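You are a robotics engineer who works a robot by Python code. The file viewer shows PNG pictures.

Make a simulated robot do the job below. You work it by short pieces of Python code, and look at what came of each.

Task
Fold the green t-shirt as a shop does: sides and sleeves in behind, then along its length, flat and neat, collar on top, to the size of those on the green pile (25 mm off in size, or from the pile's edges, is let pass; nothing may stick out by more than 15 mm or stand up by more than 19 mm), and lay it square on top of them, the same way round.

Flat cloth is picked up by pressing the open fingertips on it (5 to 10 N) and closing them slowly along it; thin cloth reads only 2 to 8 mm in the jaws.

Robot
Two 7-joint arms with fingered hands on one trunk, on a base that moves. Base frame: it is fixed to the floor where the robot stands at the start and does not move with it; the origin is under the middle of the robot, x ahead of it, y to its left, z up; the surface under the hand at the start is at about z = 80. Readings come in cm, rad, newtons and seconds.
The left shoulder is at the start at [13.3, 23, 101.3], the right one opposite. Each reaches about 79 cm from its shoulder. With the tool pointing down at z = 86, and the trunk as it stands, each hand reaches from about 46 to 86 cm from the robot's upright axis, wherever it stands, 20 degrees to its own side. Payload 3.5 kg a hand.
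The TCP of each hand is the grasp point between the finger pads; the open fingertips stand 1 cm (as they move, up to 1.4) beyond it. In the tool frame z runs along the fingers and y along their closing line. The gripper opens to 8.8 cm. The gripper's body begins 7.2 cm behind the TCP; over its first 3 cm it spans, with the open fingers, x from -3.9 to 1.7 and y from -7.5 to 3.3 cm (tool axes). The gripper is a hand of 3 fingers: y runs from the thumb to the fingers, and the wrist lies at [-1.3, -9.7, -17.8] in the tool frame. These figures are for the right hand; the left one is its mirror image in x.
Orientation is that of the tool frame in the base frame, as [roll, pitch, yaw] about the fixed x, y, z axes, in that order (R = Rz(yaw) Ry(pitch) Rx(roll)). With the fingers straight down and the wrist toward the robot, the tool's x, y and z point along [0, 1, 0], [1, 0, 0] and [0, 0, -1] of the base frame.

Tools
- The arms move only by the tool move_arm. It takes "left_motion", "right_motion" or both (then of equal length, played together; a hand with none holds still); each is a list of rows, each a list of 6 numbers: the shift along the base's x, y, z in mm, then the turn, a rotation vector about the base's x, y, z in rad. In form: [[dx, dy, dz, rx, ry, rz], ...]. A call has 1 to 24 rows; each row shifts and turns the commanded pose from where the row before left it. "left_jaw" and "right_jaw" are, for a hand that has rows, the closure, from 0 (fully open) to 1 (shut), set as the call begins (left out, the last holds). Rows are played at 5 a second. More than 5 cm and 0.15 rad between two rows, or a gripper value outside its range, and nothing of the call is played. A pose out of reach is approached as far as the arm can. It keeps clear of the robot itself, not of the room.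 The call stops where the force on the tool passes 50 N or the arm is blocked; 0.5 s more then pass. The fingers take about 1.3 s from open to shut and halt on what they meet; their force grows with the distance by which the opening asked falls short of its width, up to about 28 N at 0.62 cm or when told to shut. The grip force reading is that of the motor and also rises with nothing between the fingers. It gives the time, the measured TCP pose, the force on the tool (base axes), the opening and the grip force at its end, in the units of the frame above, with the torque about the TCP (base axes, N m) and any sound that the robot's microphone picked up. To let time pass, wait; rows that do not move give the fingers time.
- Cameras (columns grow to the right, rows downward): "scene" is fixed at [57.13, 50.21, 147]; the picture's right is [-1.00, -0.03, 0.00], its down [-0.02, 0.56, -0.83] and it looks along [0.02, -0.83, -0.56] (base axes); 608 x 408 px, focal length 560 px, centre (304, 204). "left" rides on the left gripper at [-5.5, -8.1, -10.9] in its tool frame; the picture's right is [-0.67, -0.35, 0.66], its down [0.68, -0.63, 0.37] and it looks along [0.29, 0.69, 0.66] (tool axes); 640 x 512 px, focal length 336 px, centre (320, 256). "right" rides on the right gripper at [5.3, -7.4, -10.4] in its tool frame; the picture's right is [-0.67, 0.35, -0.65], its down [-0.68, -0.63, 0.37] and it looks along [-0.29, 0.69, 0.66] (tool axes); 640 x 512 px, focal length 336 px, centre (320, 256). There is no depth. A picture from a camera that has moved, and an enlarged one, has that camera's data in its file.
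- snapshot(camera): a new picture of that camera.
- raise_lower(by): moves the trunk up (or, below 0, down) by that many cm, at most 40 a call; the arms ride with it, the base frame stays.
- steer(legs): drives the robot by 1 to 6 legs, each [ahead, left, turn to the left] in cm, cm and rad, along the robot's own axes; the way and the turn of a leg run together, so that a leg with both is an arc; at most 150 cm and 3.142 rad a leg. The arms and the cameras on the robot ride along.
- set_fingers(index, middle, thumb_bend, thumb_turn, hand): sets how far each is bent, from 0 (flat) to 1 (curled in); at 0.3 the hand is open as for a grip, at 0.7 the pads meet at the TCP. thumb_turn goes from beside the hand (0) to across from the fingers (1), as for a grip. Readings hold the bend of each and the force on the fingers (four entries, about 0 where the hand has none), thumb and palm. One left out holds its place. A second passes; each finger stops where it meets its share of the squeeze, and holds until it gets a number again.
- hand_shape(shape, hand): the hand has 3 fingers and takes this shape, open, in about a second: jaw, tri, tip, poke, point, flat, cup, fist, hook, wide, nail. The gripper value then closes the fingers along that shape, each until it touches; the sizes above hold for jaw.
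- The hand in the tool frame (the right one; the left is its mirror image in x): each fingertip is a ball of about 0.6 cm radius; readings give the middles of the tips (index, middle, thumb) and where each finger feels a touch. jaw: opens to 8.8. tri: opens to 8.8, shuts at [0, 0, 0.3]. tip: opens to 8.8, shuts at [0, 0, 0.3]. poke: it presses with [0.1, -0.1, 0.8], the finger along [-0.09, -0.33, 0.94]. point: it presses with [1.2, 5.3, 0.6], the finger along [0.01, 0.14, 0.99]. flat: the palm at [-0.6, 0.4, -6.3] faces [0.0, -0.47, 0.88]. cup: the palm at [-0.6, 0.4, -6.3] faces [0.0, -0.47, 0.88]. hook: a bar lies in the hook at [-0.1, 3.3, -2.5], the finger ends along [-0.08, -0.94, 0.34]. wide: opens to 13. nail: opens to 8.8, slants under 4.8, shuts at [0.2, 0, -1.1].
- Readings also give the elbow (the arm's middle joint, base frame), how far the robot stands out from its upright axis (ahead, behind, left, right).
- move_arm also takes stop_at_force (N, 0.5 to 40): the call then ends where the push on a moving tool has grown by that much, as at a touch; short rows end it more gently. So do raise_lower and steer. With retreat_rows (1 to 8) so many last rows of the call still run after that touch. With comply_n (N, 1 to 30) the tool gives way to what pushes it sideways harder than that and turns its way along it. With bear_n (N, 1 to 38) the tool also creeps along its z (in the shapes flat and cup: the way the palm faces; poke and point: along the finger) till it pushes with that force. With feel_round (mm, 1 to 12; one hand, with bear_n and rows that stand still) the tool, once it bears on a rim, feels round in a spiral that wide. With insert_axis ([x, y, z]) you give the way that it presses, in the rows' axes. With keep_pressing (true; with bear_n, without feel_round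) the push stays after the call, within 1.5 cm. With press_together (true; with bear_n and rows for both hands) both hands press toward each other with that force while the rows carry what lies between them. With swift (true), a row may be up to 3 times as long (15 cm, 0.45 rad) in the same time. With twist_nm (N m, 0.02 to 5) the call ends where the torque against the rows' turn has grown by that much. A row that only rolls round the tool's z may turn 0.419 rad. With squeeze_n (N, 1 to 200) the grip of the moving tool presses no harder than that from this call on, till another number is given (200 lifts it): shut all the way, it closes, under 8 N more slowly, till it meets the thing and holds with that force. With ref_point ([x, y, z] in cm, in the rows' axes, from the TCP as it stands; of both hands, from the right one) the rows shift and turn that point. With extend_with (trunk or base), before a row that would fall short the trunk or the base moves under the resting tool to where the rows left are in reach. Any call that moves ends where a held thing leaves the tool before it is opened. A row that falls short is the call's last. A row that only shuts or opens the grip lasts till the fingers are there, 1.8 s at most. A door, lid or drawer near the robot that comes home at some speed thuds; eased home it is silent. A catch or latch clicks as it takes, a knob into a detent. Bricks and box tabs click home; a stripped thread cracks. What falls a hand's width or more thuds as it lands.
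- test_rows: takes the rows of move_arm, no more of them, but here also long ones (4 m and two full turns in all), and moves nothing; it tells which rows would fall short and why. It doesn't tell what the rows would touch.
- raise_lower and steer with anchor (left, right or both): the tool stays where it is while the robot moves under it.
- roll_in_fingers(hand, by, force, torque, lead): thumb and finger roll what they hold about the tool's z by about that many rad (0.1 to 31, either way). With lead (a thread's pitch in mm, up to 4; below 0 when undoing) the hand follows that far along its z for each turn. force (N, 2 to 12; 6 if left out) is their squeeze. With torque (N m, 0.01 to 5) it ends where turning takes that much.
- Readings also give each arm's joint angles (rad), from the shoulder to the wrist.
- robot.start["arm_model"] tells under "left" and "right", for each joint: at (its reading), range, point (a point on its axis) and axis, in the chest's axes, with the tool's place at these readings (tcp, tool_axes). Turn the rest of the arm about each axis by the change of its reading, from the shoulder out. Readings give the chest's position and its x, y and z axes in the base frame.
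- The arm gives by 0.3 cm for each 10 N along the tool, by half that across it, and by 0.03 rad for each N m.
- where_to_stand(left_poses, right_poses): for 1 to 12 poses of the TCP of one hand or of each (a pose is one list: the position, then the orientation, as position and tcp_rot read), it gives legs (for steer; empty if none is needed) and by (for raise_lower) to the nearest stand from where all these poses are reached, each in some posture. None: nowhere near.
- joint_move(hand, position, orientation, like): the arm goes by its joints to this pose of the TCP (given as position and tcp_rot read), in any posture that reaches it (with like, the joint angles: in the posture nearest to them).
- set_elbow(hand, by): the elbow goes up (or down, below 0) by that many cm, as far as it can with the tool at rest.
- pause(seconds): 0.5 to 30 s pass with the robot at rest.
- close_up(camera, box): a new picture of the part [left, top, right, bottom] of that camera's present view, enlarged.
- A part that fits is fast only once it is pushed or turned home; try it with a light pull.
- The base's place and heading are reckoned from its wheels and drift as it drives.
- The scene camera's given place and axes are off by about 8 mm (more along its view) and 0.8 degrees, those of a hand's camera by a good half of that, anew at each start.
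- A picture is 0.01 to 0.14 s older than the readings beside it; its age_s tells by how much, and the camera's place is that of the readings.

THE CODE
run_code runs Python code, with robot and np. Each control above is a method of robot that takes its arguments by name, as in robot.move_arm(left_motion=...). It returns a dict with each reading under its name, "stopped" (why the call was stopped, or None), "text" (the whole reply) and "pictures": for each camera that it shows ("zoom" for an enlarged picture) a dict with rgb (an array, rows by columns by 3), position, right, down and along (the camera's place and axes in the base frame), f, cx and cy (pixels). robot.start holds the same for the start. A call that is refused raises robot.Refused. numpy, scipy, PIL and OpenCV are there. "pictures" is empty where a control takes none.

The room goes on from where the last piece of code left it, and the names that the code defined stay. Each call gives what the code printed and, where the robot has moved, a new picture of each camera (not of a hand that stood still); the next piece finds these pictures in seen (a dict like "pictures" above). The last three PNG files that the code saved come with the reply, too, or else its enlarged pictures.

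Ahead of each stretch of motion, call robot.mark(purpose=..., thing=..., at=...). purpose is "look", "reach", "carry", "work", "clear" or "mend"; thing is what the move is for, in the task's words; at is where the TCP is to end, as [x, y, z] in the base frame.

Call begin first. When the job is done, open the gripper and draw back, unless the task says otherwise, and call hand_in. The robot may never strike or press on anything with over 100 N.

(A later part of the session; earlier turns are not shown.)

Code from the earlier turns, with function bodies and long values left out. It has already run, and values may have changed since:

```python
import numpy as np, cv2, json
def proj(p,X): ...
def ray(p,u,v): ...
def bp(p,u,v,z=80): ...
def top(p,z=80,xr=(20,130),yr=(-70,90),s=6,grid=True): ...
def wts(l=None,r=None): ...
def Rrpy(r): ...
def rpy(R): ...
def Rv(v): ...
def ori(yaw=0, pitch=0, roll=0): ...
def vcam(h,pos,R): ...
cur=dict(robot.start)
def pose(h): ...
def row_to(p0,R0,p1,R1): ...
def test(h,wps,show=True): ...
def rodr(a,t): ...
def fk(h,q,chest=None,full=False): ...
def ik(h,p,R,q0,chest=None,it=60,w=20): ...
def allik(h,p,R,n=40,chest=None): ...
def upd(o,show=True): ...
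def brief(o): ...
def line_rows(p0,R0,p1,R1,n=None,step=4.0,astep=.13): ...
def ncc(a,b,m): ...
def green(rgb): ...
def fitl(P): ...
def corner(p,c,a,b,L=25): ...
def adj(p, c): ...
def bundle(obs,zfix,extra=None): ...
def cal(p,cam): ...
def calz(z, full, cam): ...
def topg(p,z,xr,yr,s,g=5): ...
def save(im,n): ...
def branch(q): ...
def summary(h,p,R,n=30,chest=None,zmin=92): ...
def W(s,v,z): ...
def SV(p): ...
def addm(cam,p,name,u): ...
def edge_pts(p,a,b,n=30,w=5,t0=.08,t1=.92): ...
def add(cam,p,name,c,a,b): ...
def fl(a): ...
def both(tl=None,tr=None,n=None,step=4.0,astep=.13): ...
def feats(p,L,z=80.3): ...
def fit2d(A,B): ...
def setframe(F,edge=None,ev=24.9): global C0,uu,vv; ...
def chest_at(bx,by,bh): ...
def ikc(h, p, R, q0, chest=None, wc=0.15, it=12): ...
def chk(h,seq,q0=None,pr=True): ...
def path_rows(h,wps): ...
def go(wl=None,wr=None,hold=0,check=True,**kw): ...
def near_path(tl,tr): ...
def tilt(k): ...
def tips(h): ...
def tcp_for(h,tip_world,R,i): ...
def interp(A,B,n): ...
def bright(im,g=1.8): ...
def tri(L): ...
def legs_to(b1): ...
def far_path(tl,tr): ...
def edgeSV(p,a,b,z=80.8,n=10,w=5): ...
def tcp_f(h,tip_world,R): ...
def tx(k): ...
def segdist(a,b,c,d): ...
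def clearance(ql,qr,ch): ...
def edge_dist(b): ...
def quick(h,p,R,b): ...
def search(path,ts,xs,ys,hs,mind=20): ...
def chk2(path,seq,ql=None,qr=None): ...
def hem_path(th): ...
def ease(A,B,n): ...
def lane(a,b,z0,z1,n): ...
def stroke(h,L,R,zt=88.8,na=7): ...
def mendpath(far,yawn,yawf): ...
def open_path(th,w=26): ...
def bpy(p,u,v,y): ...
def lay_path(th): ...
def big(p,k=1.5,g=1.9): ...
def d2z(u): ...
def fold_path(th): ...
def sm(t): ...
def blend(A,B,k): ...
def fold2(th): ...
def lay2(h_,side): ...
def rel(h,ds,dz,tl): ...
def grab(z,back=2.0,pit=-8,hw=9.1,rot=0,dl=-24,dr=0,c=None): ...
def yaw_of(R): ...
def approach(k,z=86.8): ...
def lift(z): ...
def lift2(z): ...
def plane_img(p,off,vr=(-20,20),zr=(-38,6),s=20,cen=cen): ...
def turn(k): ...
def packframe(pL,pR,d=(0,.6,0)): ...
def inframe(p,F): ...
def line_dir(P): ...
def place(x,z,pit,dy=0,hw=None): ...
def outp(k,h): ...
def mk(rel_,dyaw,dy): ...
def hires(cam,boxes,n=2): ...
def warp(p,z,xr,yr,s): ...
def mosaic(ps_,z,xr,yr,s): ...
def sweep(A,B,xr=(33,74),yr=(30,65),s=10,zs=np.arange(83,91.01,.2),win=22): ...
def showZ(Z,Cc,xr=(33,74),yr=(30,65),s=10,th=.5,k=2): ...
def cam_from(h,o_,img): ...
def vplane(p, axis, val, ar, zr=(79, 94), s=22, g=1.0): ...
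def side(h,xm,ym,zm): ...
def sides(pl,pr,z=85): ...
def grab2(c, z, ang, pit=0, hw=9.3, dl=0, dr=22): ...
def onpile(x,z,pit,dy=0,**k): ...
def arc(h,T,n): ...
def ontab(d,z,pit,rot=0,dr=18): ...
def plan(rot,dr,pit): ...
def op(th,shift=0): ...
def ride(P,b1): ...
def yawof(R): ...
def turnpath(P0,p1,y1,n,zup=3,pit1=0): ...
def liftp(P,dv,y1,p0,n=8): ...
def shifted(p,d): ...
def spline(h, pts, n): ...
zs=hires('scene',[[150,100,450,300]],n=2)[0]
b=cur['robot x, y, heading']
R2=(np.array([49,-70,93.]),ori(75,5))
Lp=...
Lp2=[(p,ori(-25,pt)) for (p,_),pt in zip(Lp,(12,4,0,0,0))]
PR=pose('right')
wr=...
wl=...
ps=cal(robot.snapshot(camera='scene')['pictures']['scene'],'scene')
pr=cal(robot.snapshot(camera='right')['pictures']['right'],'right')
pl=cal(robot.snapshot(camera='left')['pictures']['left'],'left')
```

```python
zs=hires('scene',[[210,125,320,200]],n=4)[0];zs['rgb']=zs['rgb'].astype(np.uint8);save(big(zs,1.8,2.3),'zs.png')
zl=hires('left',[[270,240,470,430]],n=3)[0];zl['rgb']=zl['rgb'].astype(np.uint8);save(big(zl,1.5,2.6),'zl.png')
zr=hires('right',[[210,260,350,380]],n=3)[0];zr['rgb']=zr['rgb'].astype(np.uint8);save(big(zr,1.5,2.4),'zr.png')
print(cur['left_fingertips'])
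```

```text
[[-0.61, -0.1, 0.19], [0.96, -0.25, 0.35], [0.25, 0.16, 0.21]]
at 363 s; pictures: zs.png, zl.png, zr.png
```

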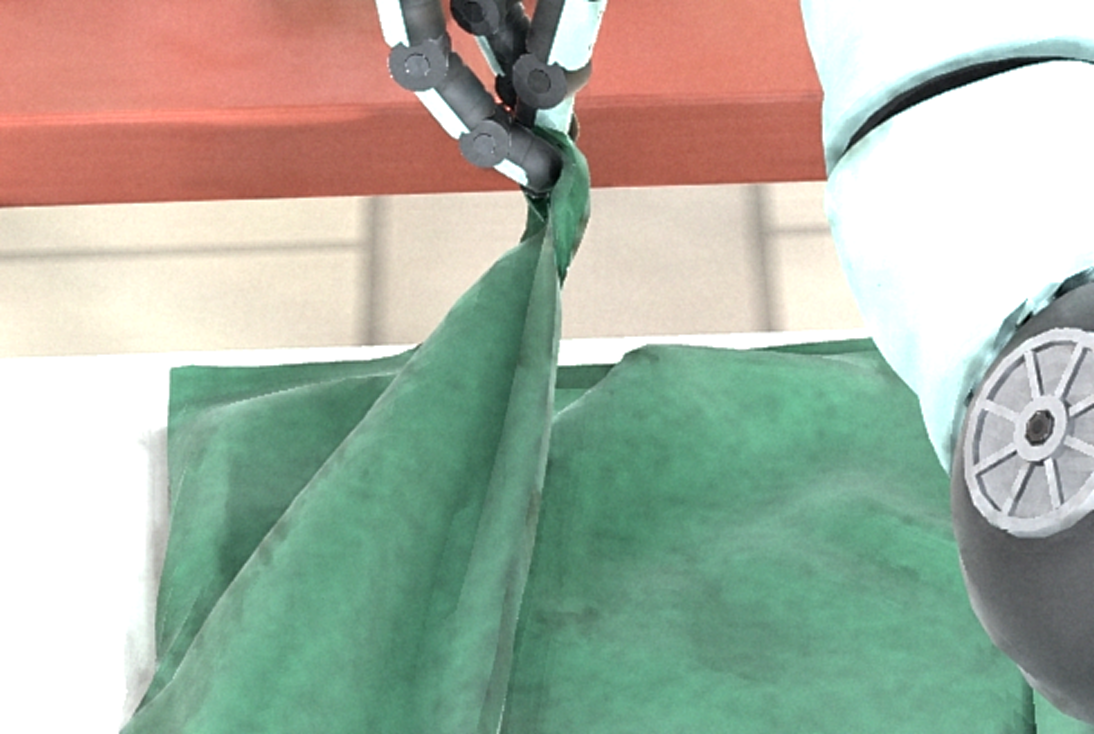

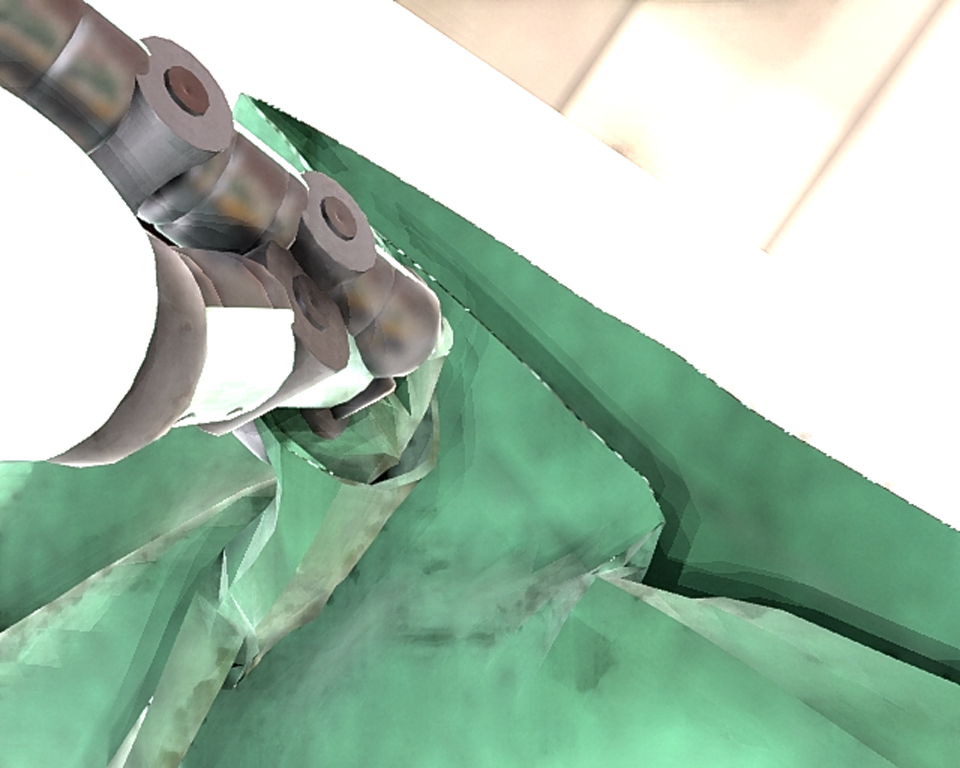

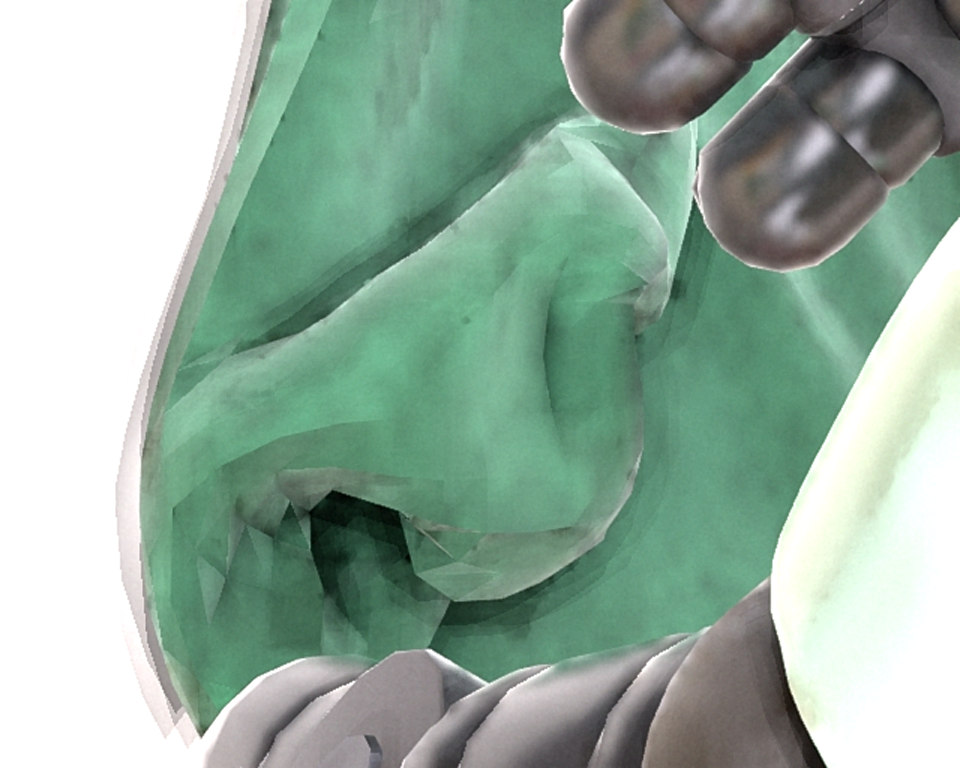

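```python
wl=spline('left',[((67,-63.8,85),ori(-8,-8)),((65.0,-64.0,82.3),ori(-8,-10))],6)
o=go(wl,None)
ps=cal(robot.snapshot(camera='scene')['pictures']['scene'],'scene')
zs=hires('scene',[[200,125,330,215]],n=3)[0];zs['rgb']=zs['rgb'].astype(np.uint8);save(big(zs,1.8,2.3),'zs.png')
save(bright(topg(ps,81,(35,100),(-75,8),13),1.9),'top.png')
```

```text
t 364.2 stopped None base [16.35, -48.05, -0.33]
  left [64.97, -64.04, 82.37] [-2.969, -0.002, 1.434] F [0.1, 1.0, 0.7] gap 0.0 grip 17.3 q [0.939, 0.215, -0.724, 1.618, 1.066, -2.244, 1.948]
  right [49.4, -68.96, 92.95] [3.049, -0.003, 2.936] F [2.3, -0.3, -0.5] gap 3.95 grip 0.1 q [1.442, 1.23, -1.346, 2.164, 2.19, -0.864, -0.445]
at 364 s; pictures: scene, left, zs.png, top.png
```

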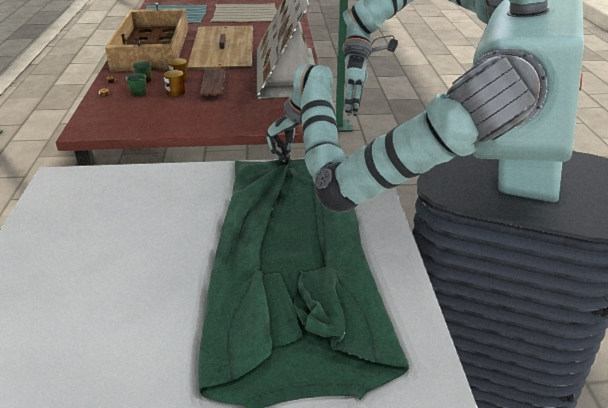

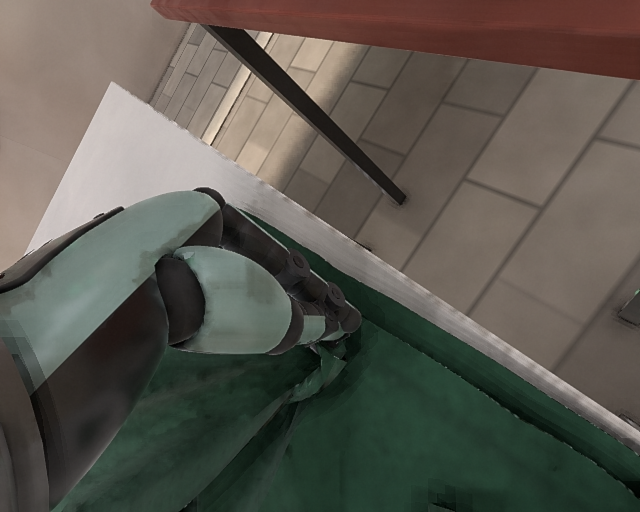

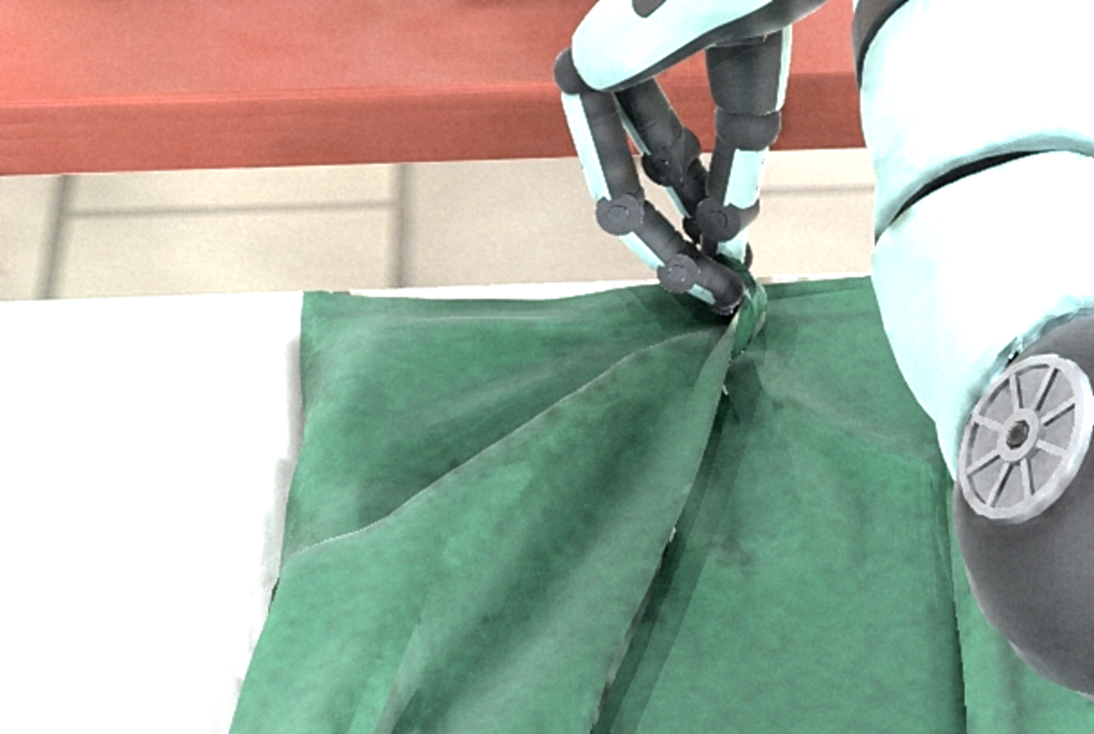

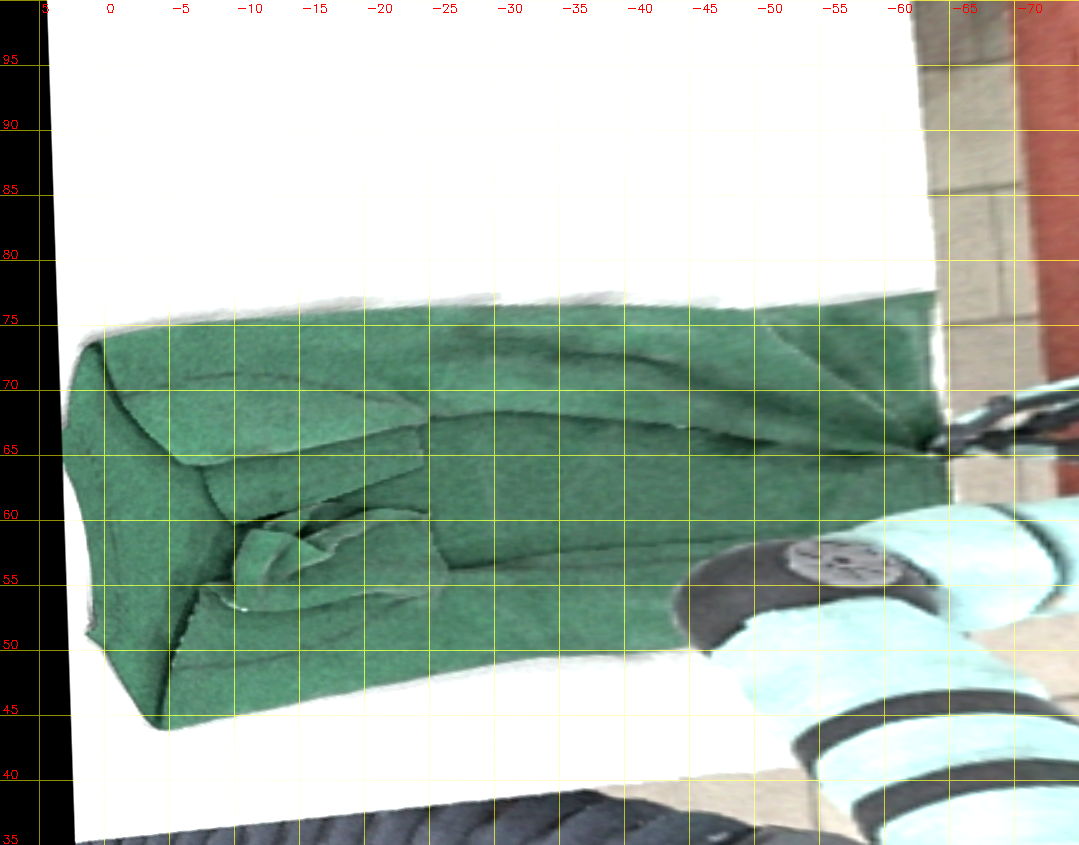

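```python
PL=pose('left')
o=go(interp(PL,(np.array([65.2,-65.2,82.0]),PL[1]),3),None)
robot.mark(purpose='clear',thing='green t-shirt far side',at=[74,-55,97])
PL=pose('left')
wl=[PL,PL,(PL[0]+np.array([0,-.5,.1]),PL[1]),(PL[0]+np.array([0,-1.5,.4]),PL[1]),(PL[0]+np.array([0,-2.5,1.2]),PL[1]),(PL[0]+np.array([.2,-3.2,3]),PL[1])]
P0=wl[-1];T=(np.array([73,-56,97.]),ori(-92,0))
for k in np.arange(1,13)/12:
    p_,R_=blend(P0,T,k);p_[2]=P0[0][2]+(T[0][2]-P0[0][2])*min(1,k*1.7)**.8;p_[:2]=P0[0][:2]+(T[0][:2]-P0[0][:2])*k**1.5;wl.append((p_,R_))
o=go(wl,None,left_jaw=.66)
ps=cal(robot.snapshot(camera='scene')['pictures']['scene'],'scene');pl=cal(robot.snapshot(camera='left')['pictures']['left'],'left')
save(big(pl,1.6,2.1),'l.png');save(bright(topg(ps,81,(35,100),(-75,8),13),1.9),'top.png')
```

```text
t 365.4 stopped None base [16.35, -48.05, -0.33]
  left [65.21, -65.2, 81.96] [-2.969, -0.002, 1.434] F [-0.5, 1.9, 0.9] gap 0.0 grip 16.8 q [0.981, 0.213, -0.766, 1.562, 1.065, -2.187, 1.95]
  right [49.41, -68.95, 92.94] [3.049, -0.003, 2.936] F [2.4, -0.1, -0.5] gap 3.95 grip 0.0 q [1.442, 1.23, -1.346, 2.164, 2.19, -0.864, -0.443]
t 370.4 stopped None base [16.35, -48.04, -0.33]
  left [73.06, -55.86, 97.0] [3.14, 0.002, -0.04] F [0.7, -2.9, 0.3] gap 2.94 grip 0.1 q [1.094, 0.607, -0.36, 1.52, 1.927, -1.916, 0.115]
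  right [49.43, -68.89, 92.95] [3.049, -0.003, 2.936] F [1.8, 0.0, -0.8] gap 3.95 grip 0.1 q [1.443, 1.232, -1.346, 2.166, 2.19, -0.864, -0.442]
at 370 s; pictures: scene, left, l.png, top.png
```

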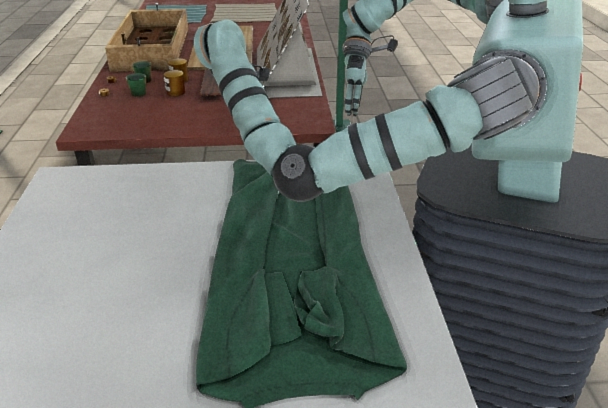

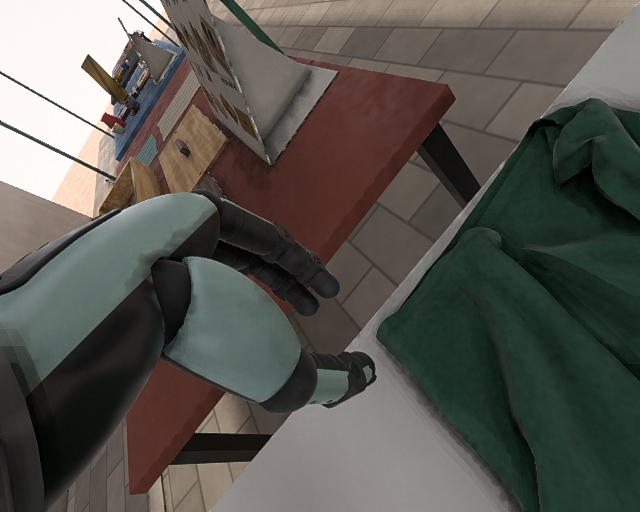

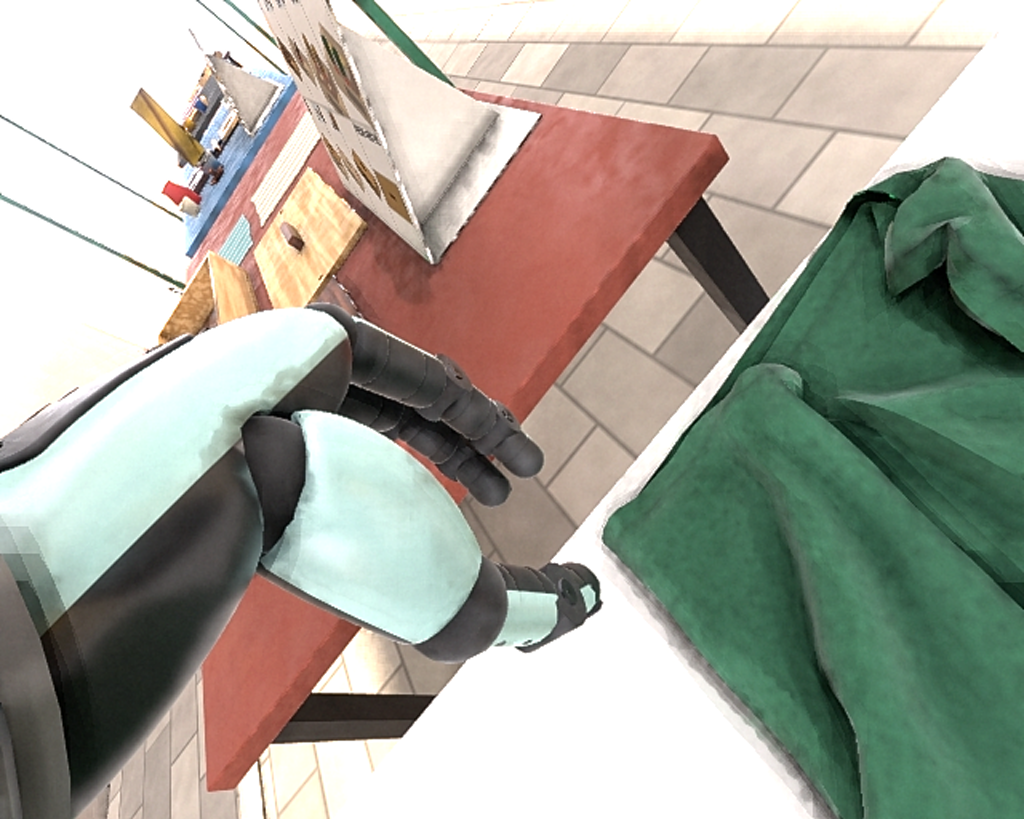

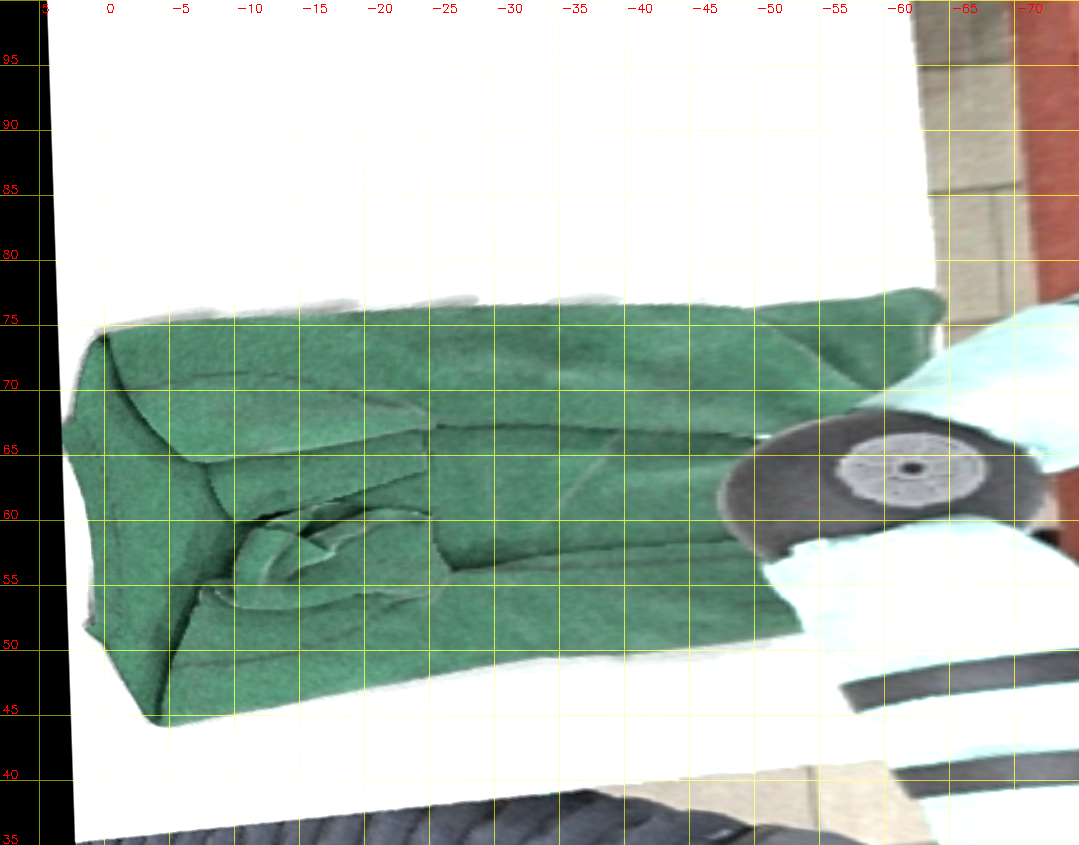

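```python
zl=hires('left',[[510,85,640,215]],n=4)[0];zl['rgb']=zl['rgb'].astype(np.uint8);save(big(zl,1.6,2.6),'zl.png')
zl2=hires('left',[[370,170,640,440]],n=4)[0];zl2['rgb']=zl2['rgb'].astype(np.uint8);save(big(zl2,1.6,2.6),'zl2.png')
save(bright(topg(pl,81.2,(46,84),(-70,-44),24,2),2.3),'top.png')
```

```text
at 370 s; pictures: zl.png, zl2.png, top.png
```

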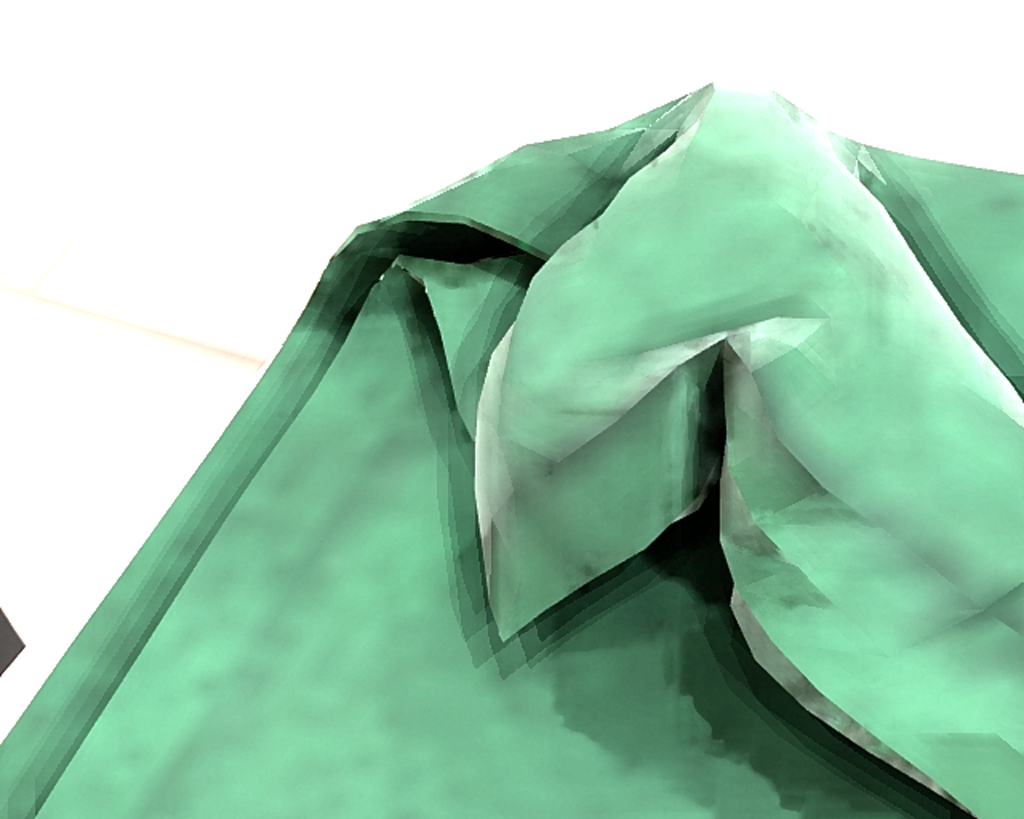

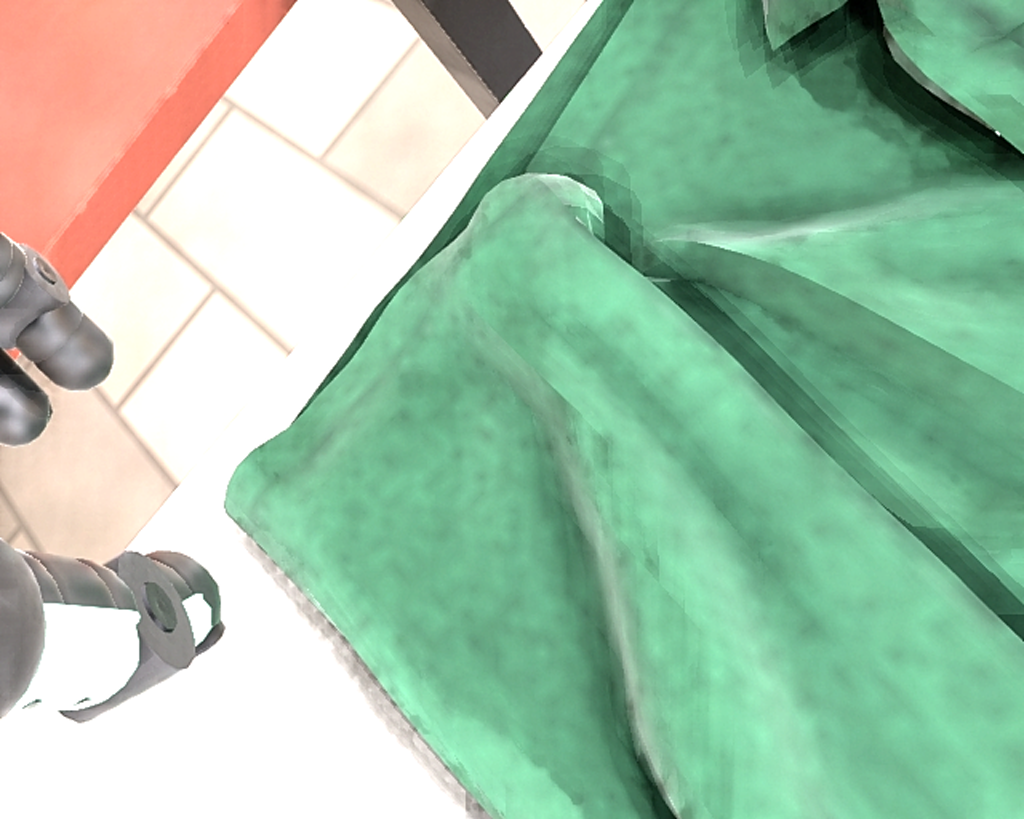

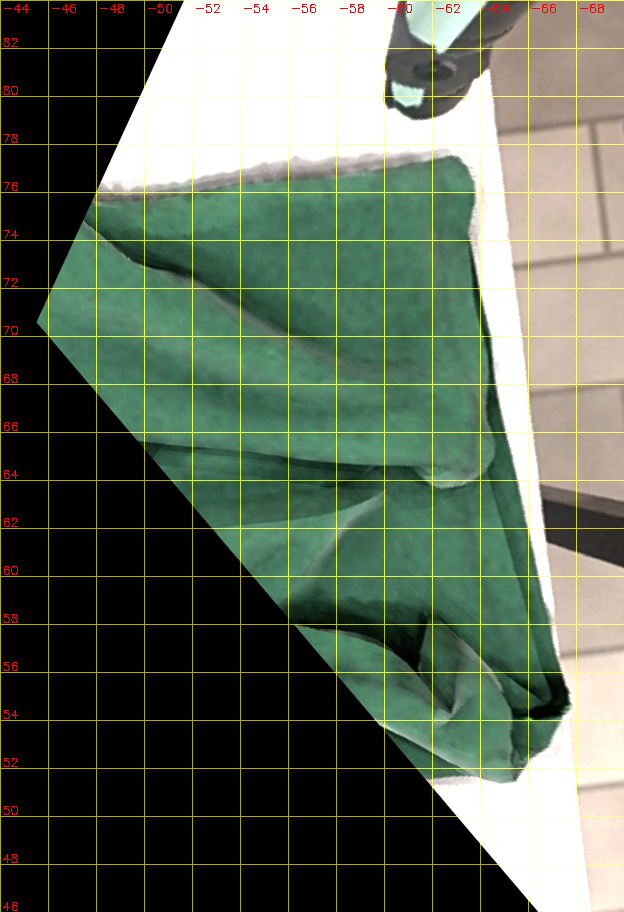

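```python
zr=hires('right',[[210,260,350,380]],n=3)[0];zr['rgb']=zr['rgb'].astype(np.uint8);im=big(zr,1.5,2.4).copy()
cols=dict(tip=(255,0,0),kink=(0,0,255),top=(255,0,255),sh=(255,128,0),seam2=(0,0,0))
for nm,(u,v) in dict(tip=(503,640),kink=(727,338),top=(713,85),sh=(480,420),seam2=(733,600)).items():
    for z in np.arange(80.5,85.1,.5):
        X=bp(zl,u/1.6,v/1.6,z);q=(proj(zr,X)[0]*1.5).astype(int);cv2.circle(im,tuple(q),3,cols[nm],-1)
        if z%1==0: cv2.putText(im,'%d'%z,(q[0]+4,q[1]),0,.45,cols[nm],1)
    print(nm,[bp(zl,u/1.6,v/1.6,z).round(1).tolist() for z in(81,82,83,84)])
save(im,'zr.png')
```

```text
tip [[58.4, -61.9, 81.0], [58.7, -61.4, 82.0], [59.1, -60.8, 83.0], [59.4, -60.3, 84.0]]
kink [[54.2, -62.8, 81.0], [54.7, -62.3, 82.0], [55.2, -61.7, 83.0], [55.7, -61.1, 84.0]]
top [[51.4, -65.5, 81.0], [52.0, -64.9, 82.0], [52.6, -64.2, 83.0], [53.2, -63.5, 84.0]]
sh [[56.2, -64.4, 81.0], [56.6, -63.7, 82.0], [57.0, -63.1, 83.0], [57.4, -62.5, 84.0]]
seam2 [[56.9, -60.3, 81.0], [57.3, -59.9, 82.0], [57.7, -59.4, 83.0], [58.1, -58.9, 84.0]]
at 370 s; pictures: zr.png
```

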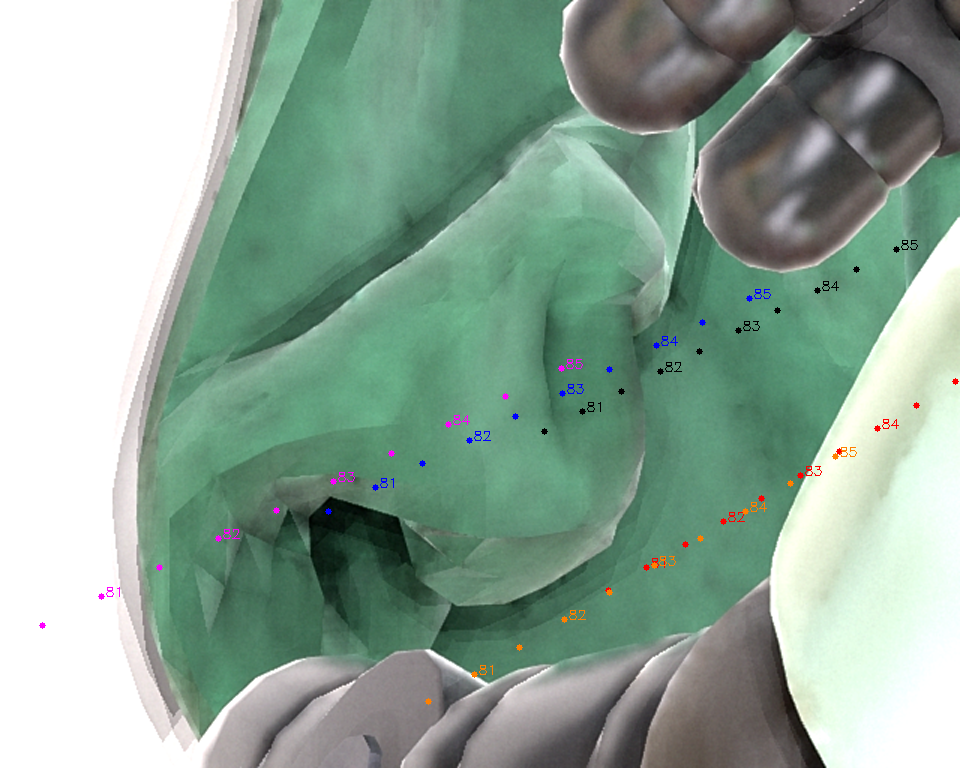

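```python
robot.mark(purpose='reach',thing='green t-shirt near side, hem corner',at=[57.4,-62.2,82.5])
TR=(np.array([57.5,-62.2,85.6]),ori(20,-18))
wr=spline('right',[((54.5,-64.5,90),ori(42,-9)),TR],10)
chk2(None,[(dict(left=pose('left'),right=w),cur['robot x, y, heading']) for w in wr[3::3]])
o=go(None,wr,right_jaw=.53);print(tips('right').round(1))
zl=hires('left',[[470,50,640,230]],n=3)[0];zl['rgb']=zl['rgb'].astype(np.uint8);save(big(zl,1.6,2.5),'zl.png')
pr=cal(robot.snapshot(camera='right')['pictures']['right'],'right');save(big(pr,1.6,2.2),'r.png')
```

```text
[ 16.35 -48.04  -0.33] L err 0.0 m 0.92 [ 1.1  0.7 -0.4  1.5  1.9 -1.8  0.1] ez 102 | R err 0.0 m 0.36 [ 1.6  1.  -1.5  2.2  1.7 -0.9  0.4] ez 117 | clear 23
 [ 16.35 -48.04  -0.33] L err 0.0 m 0.90 [ 1.1  0.7 -0.5  1.5  2.  -1.8  0.1] ez 103 | R err 0.0 m 0.46 [ 1.6  0.9 -1.5  2.1  1.5 -1.1  1. ] ez 115 | clear 20
 [ 16.35 -48.04  -0.33] L err 0.0 m 0.89 [ 1.2  0.7 -0.5  1.5  2.  -1.7  0. ] ez 103 | R err 0.0 m 0.66 [ 1.6  0.7 -1.5  1.9  1.6 -1.3  1.3] ez 113 | clear 17
t 372.9 stopped None base [16.35, -48.04, -0.33]
  left [73.08, -55.83, 97.0] [3.14, 0.002, -0.04] F [0.8, -2.9, 0.8] gap 2.94 grip 0.1 q [1.094, 0.607, -0.361, 1.522, 1.927, -1.916, 0.119]
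  right [57.5, -62.13, 85.59] [-2.822, 0.005, 1.916] F [-0.3, -0.2, -0.9] gap 4.05 grip 0.1 q [1.758, 0.654, -1.688, 1.869, 1.576, -1.148, 1.347]
[[ 59.6 -60.9  84.5]
 [ 60.1 -62.2  84.3]
 [ 55.  -63.   86.2]]
at 373 s; pictures: scene, right, zl.png, r.png
```

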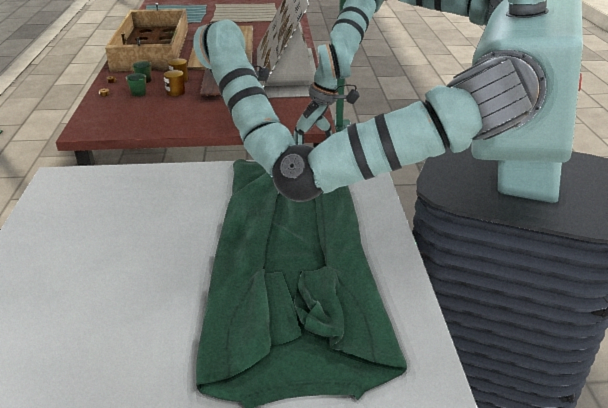

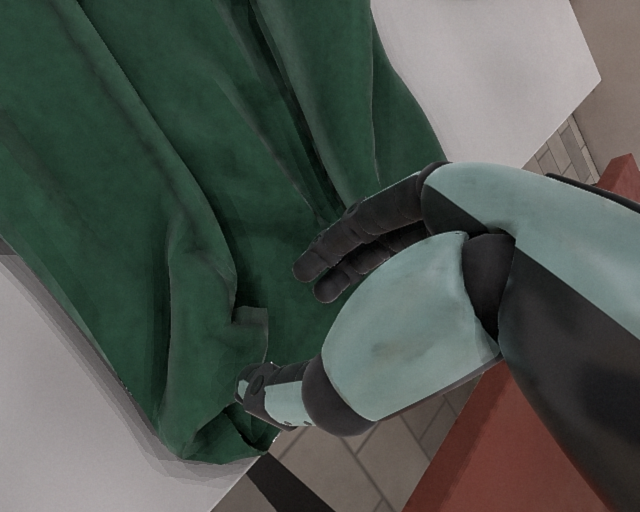

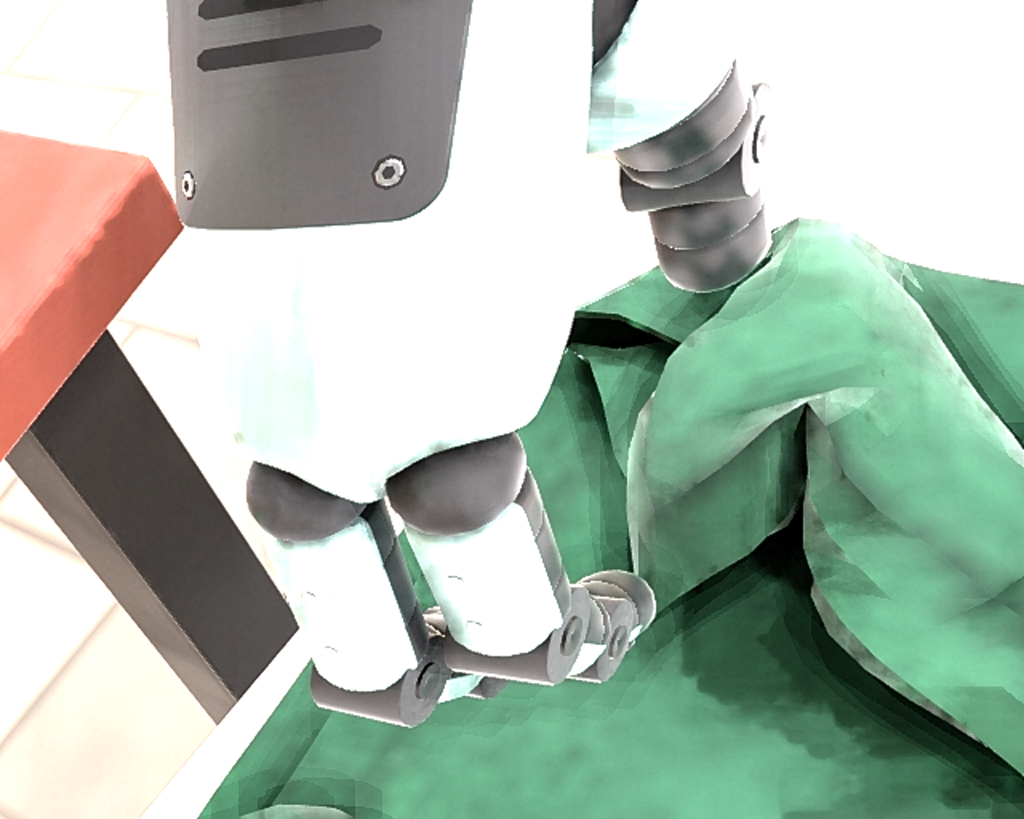

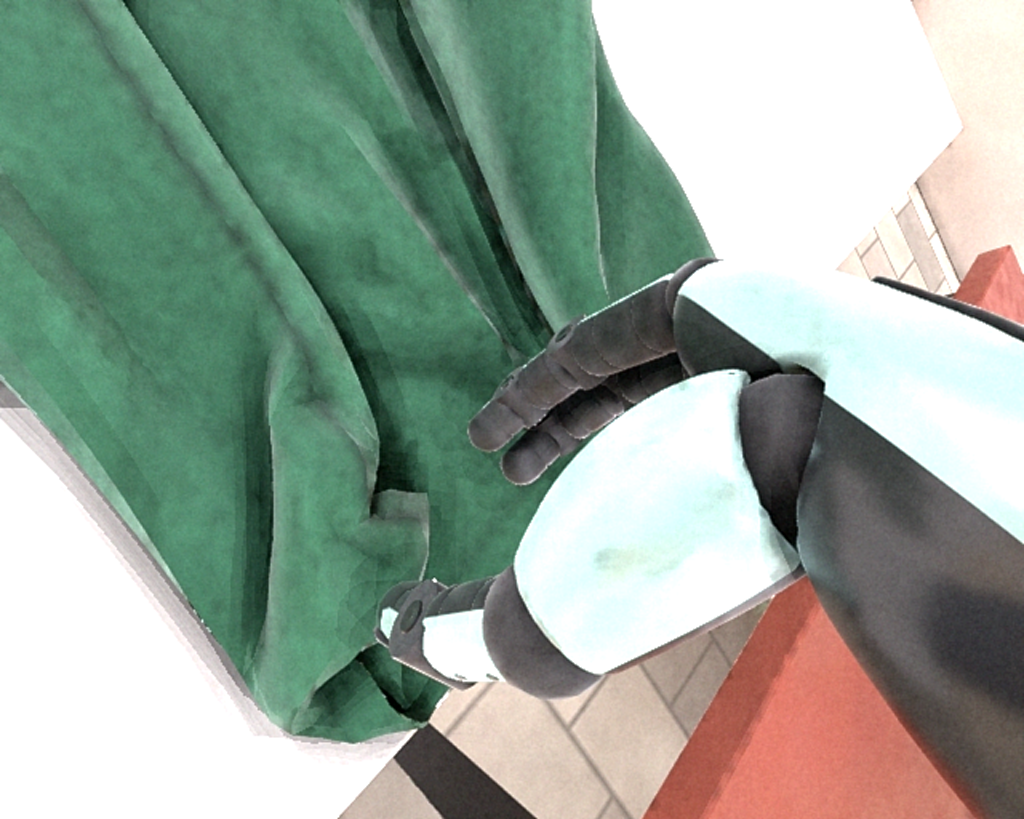

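```python
zl_t=(zl,)
Xa=tri([(pl,(proj(pl,np.array([58.4,-61.9,81.0]))[0])),(pr,(427/1.6,493/1.6))]);print(Xa)
Xb=tri([(pl,(proj(pl,np.array([54.2,-62.8,81.0]))[0])),(pr,(370/1.6,516/1.6))]);print(Xb)
t=tips('right');print(t, [proj(zl,x)[0]*1.6 for x in t],[proj(pr,x)[0]*1.6 for x in t])
for z in(81,82,83):print([bp(pr,u/1.6,v/1.6,z).round(1).tolist() for u,v in[(427,493),(428,560),(385,490),(378,450)]])
```

```text
(array([ 58.33045922, -61.59785043,  81.04260039]), [0.27, 0.27])
(array([ 55.6920859 , -60.70215261,  84.18976429]), [0.28, 0.28])
[[ 59.60629001 -60.86845796  84.46387653]
 [ 60.11548501 -62.1526526   84.31908496]
 [ 55.01919693 -63.02926518  86.24210296]] [array([597.4078374 , 597.08518191]), array([503.80059967, 590.7642326 ]), array([704.57410563, 228.20679142])] [array([507.9193218 , 449.24955299]), array([538.6046387 , 480.49514883]), array([436.1095196 , 638.44458937])]
[[58.2, -61.4, 81.0], [57.2, -63.2, 81.0], [57.1, -60.6, 81.0], [57.5, -59.4, 81.0]]
[[57.8, -61.2, 82.0], [56.9, -62.9, 82.0], [56.8, -60.4, 82.0], [57.2, -59.3, 82.0]]
[[57.5, -61.0, 83.0], [56.6, -62.5, 83.0], [56.5, -60.3, 83.0], [56.9, -59.2, 83.0]]
at 373 s; pictures: none, as the robot has not moved
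```

```python
TR=(np.array([57.5,-61.95,82.4]),ori(16,-18))
o=go(None,interp(pose('right'),TR,4));print(tips('right').round(2))
d=np.array([np.cos(np.radians(16)),np.sin(np.radians(16))])
wr=[(TR[0]+np.r_[-d*1.0,-.65]*min(1,k/8),TR[1]) for k in range(1,12)]
o=go(None,wr,right_jaw=1,squeeze_n=7.5,check=False)
robot.mark(purpose='work',thing='green t-shirt: fold the near side in',at=[68,-65,82.5])
PR=pose('right');wr=[PR]+spline('right',[((57.3,-62.8,85),ori(15,-12)),((59,-63.8,87.5),ori(12,-8))],5)
o=go(None,wr,right_jaw=1,squeeze_n=16);print(cur['right_fingertips'])
zl=hires('left',[[430,20,640,260]],n=3)[0];zl['rgb']=zl['rgb'].astype(np.uint8);save(big(zl,1.6,2.5),'zl.png')
pr=cal(robot.snapshot(camera='right')['pictures']['right'],'right');save(big(pr,1.6,2.2),'r.png')
```

```text
t 374.7 stopped None base [16.35, -48.05, -0.33]
  left [73.08, -55.84, 96.99] [3.14, 0.002, -0.04] F [0.7, -2.6, 0.4] gap 2.94 grip 0.0 q [1.094, 0.607, -0.361, 1.522, 1.927, -1.916, 0.117]
  right [57.56, -62.12, 82.45] [-2.824, -0.002, 1.851] F [0.3, 0.6, -0.8] gap 4.05 grip 0.0 q [1.696, 0.618, -1.716, 1.834, 1.484, -1.133, 1.435]
[[ 59.74 -60.99  81.33]
 [ 60.17 -62.3   81.18]
 [ 55.03 -62.86  83.1 ]]
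t 377.3 stopped None base [16.35, -48.05, -0.33]
  left [73.07, -55.85, 97.0] [3.14, 0.002, -0.04] F [0.7, -2.6, 0.2] gap 2.94 grip 0.0 q [1.094, 0.607, -0.361, 1.522, 1.927, -1.916, 0.117]
  right [56.48, -62.16, 81.74] [-2.831, 0.0, 1.85] F [0.7, 0.8, -0.1] gap 0.0 grip 7.3 q [1.681, 0.627, -1.726, 1.876, 1.429, -1.136, 1.487]
t 379.1 stopped None base [16.35, -48.04, -0.33]
  left [73.07, -55.86, 96.99] [3.14, 0.002, -0.04] F [0.7, -2.2, -0.1] gap 2.94 grip 0.1 q [1.091, 0.604, -0.361, 1.518, 1.923, -1.915, 0.113]
  right [59.01, -63.8, 87.46] [-2.999, 0.002, 1.784] F [1.5, 0.2, 0.0] gap 0.0 grip 16.0 q [1.751, 0.749, -1.684, 1.983, 1.328, -1.14, 1.609]
[[0.51, 0.3, 0.29], [-0.89, 0.03, 0.47], [-0.07, -0.72, 0.4]]
at 379 s; pictures: scene, right, zl.png, r.png
```

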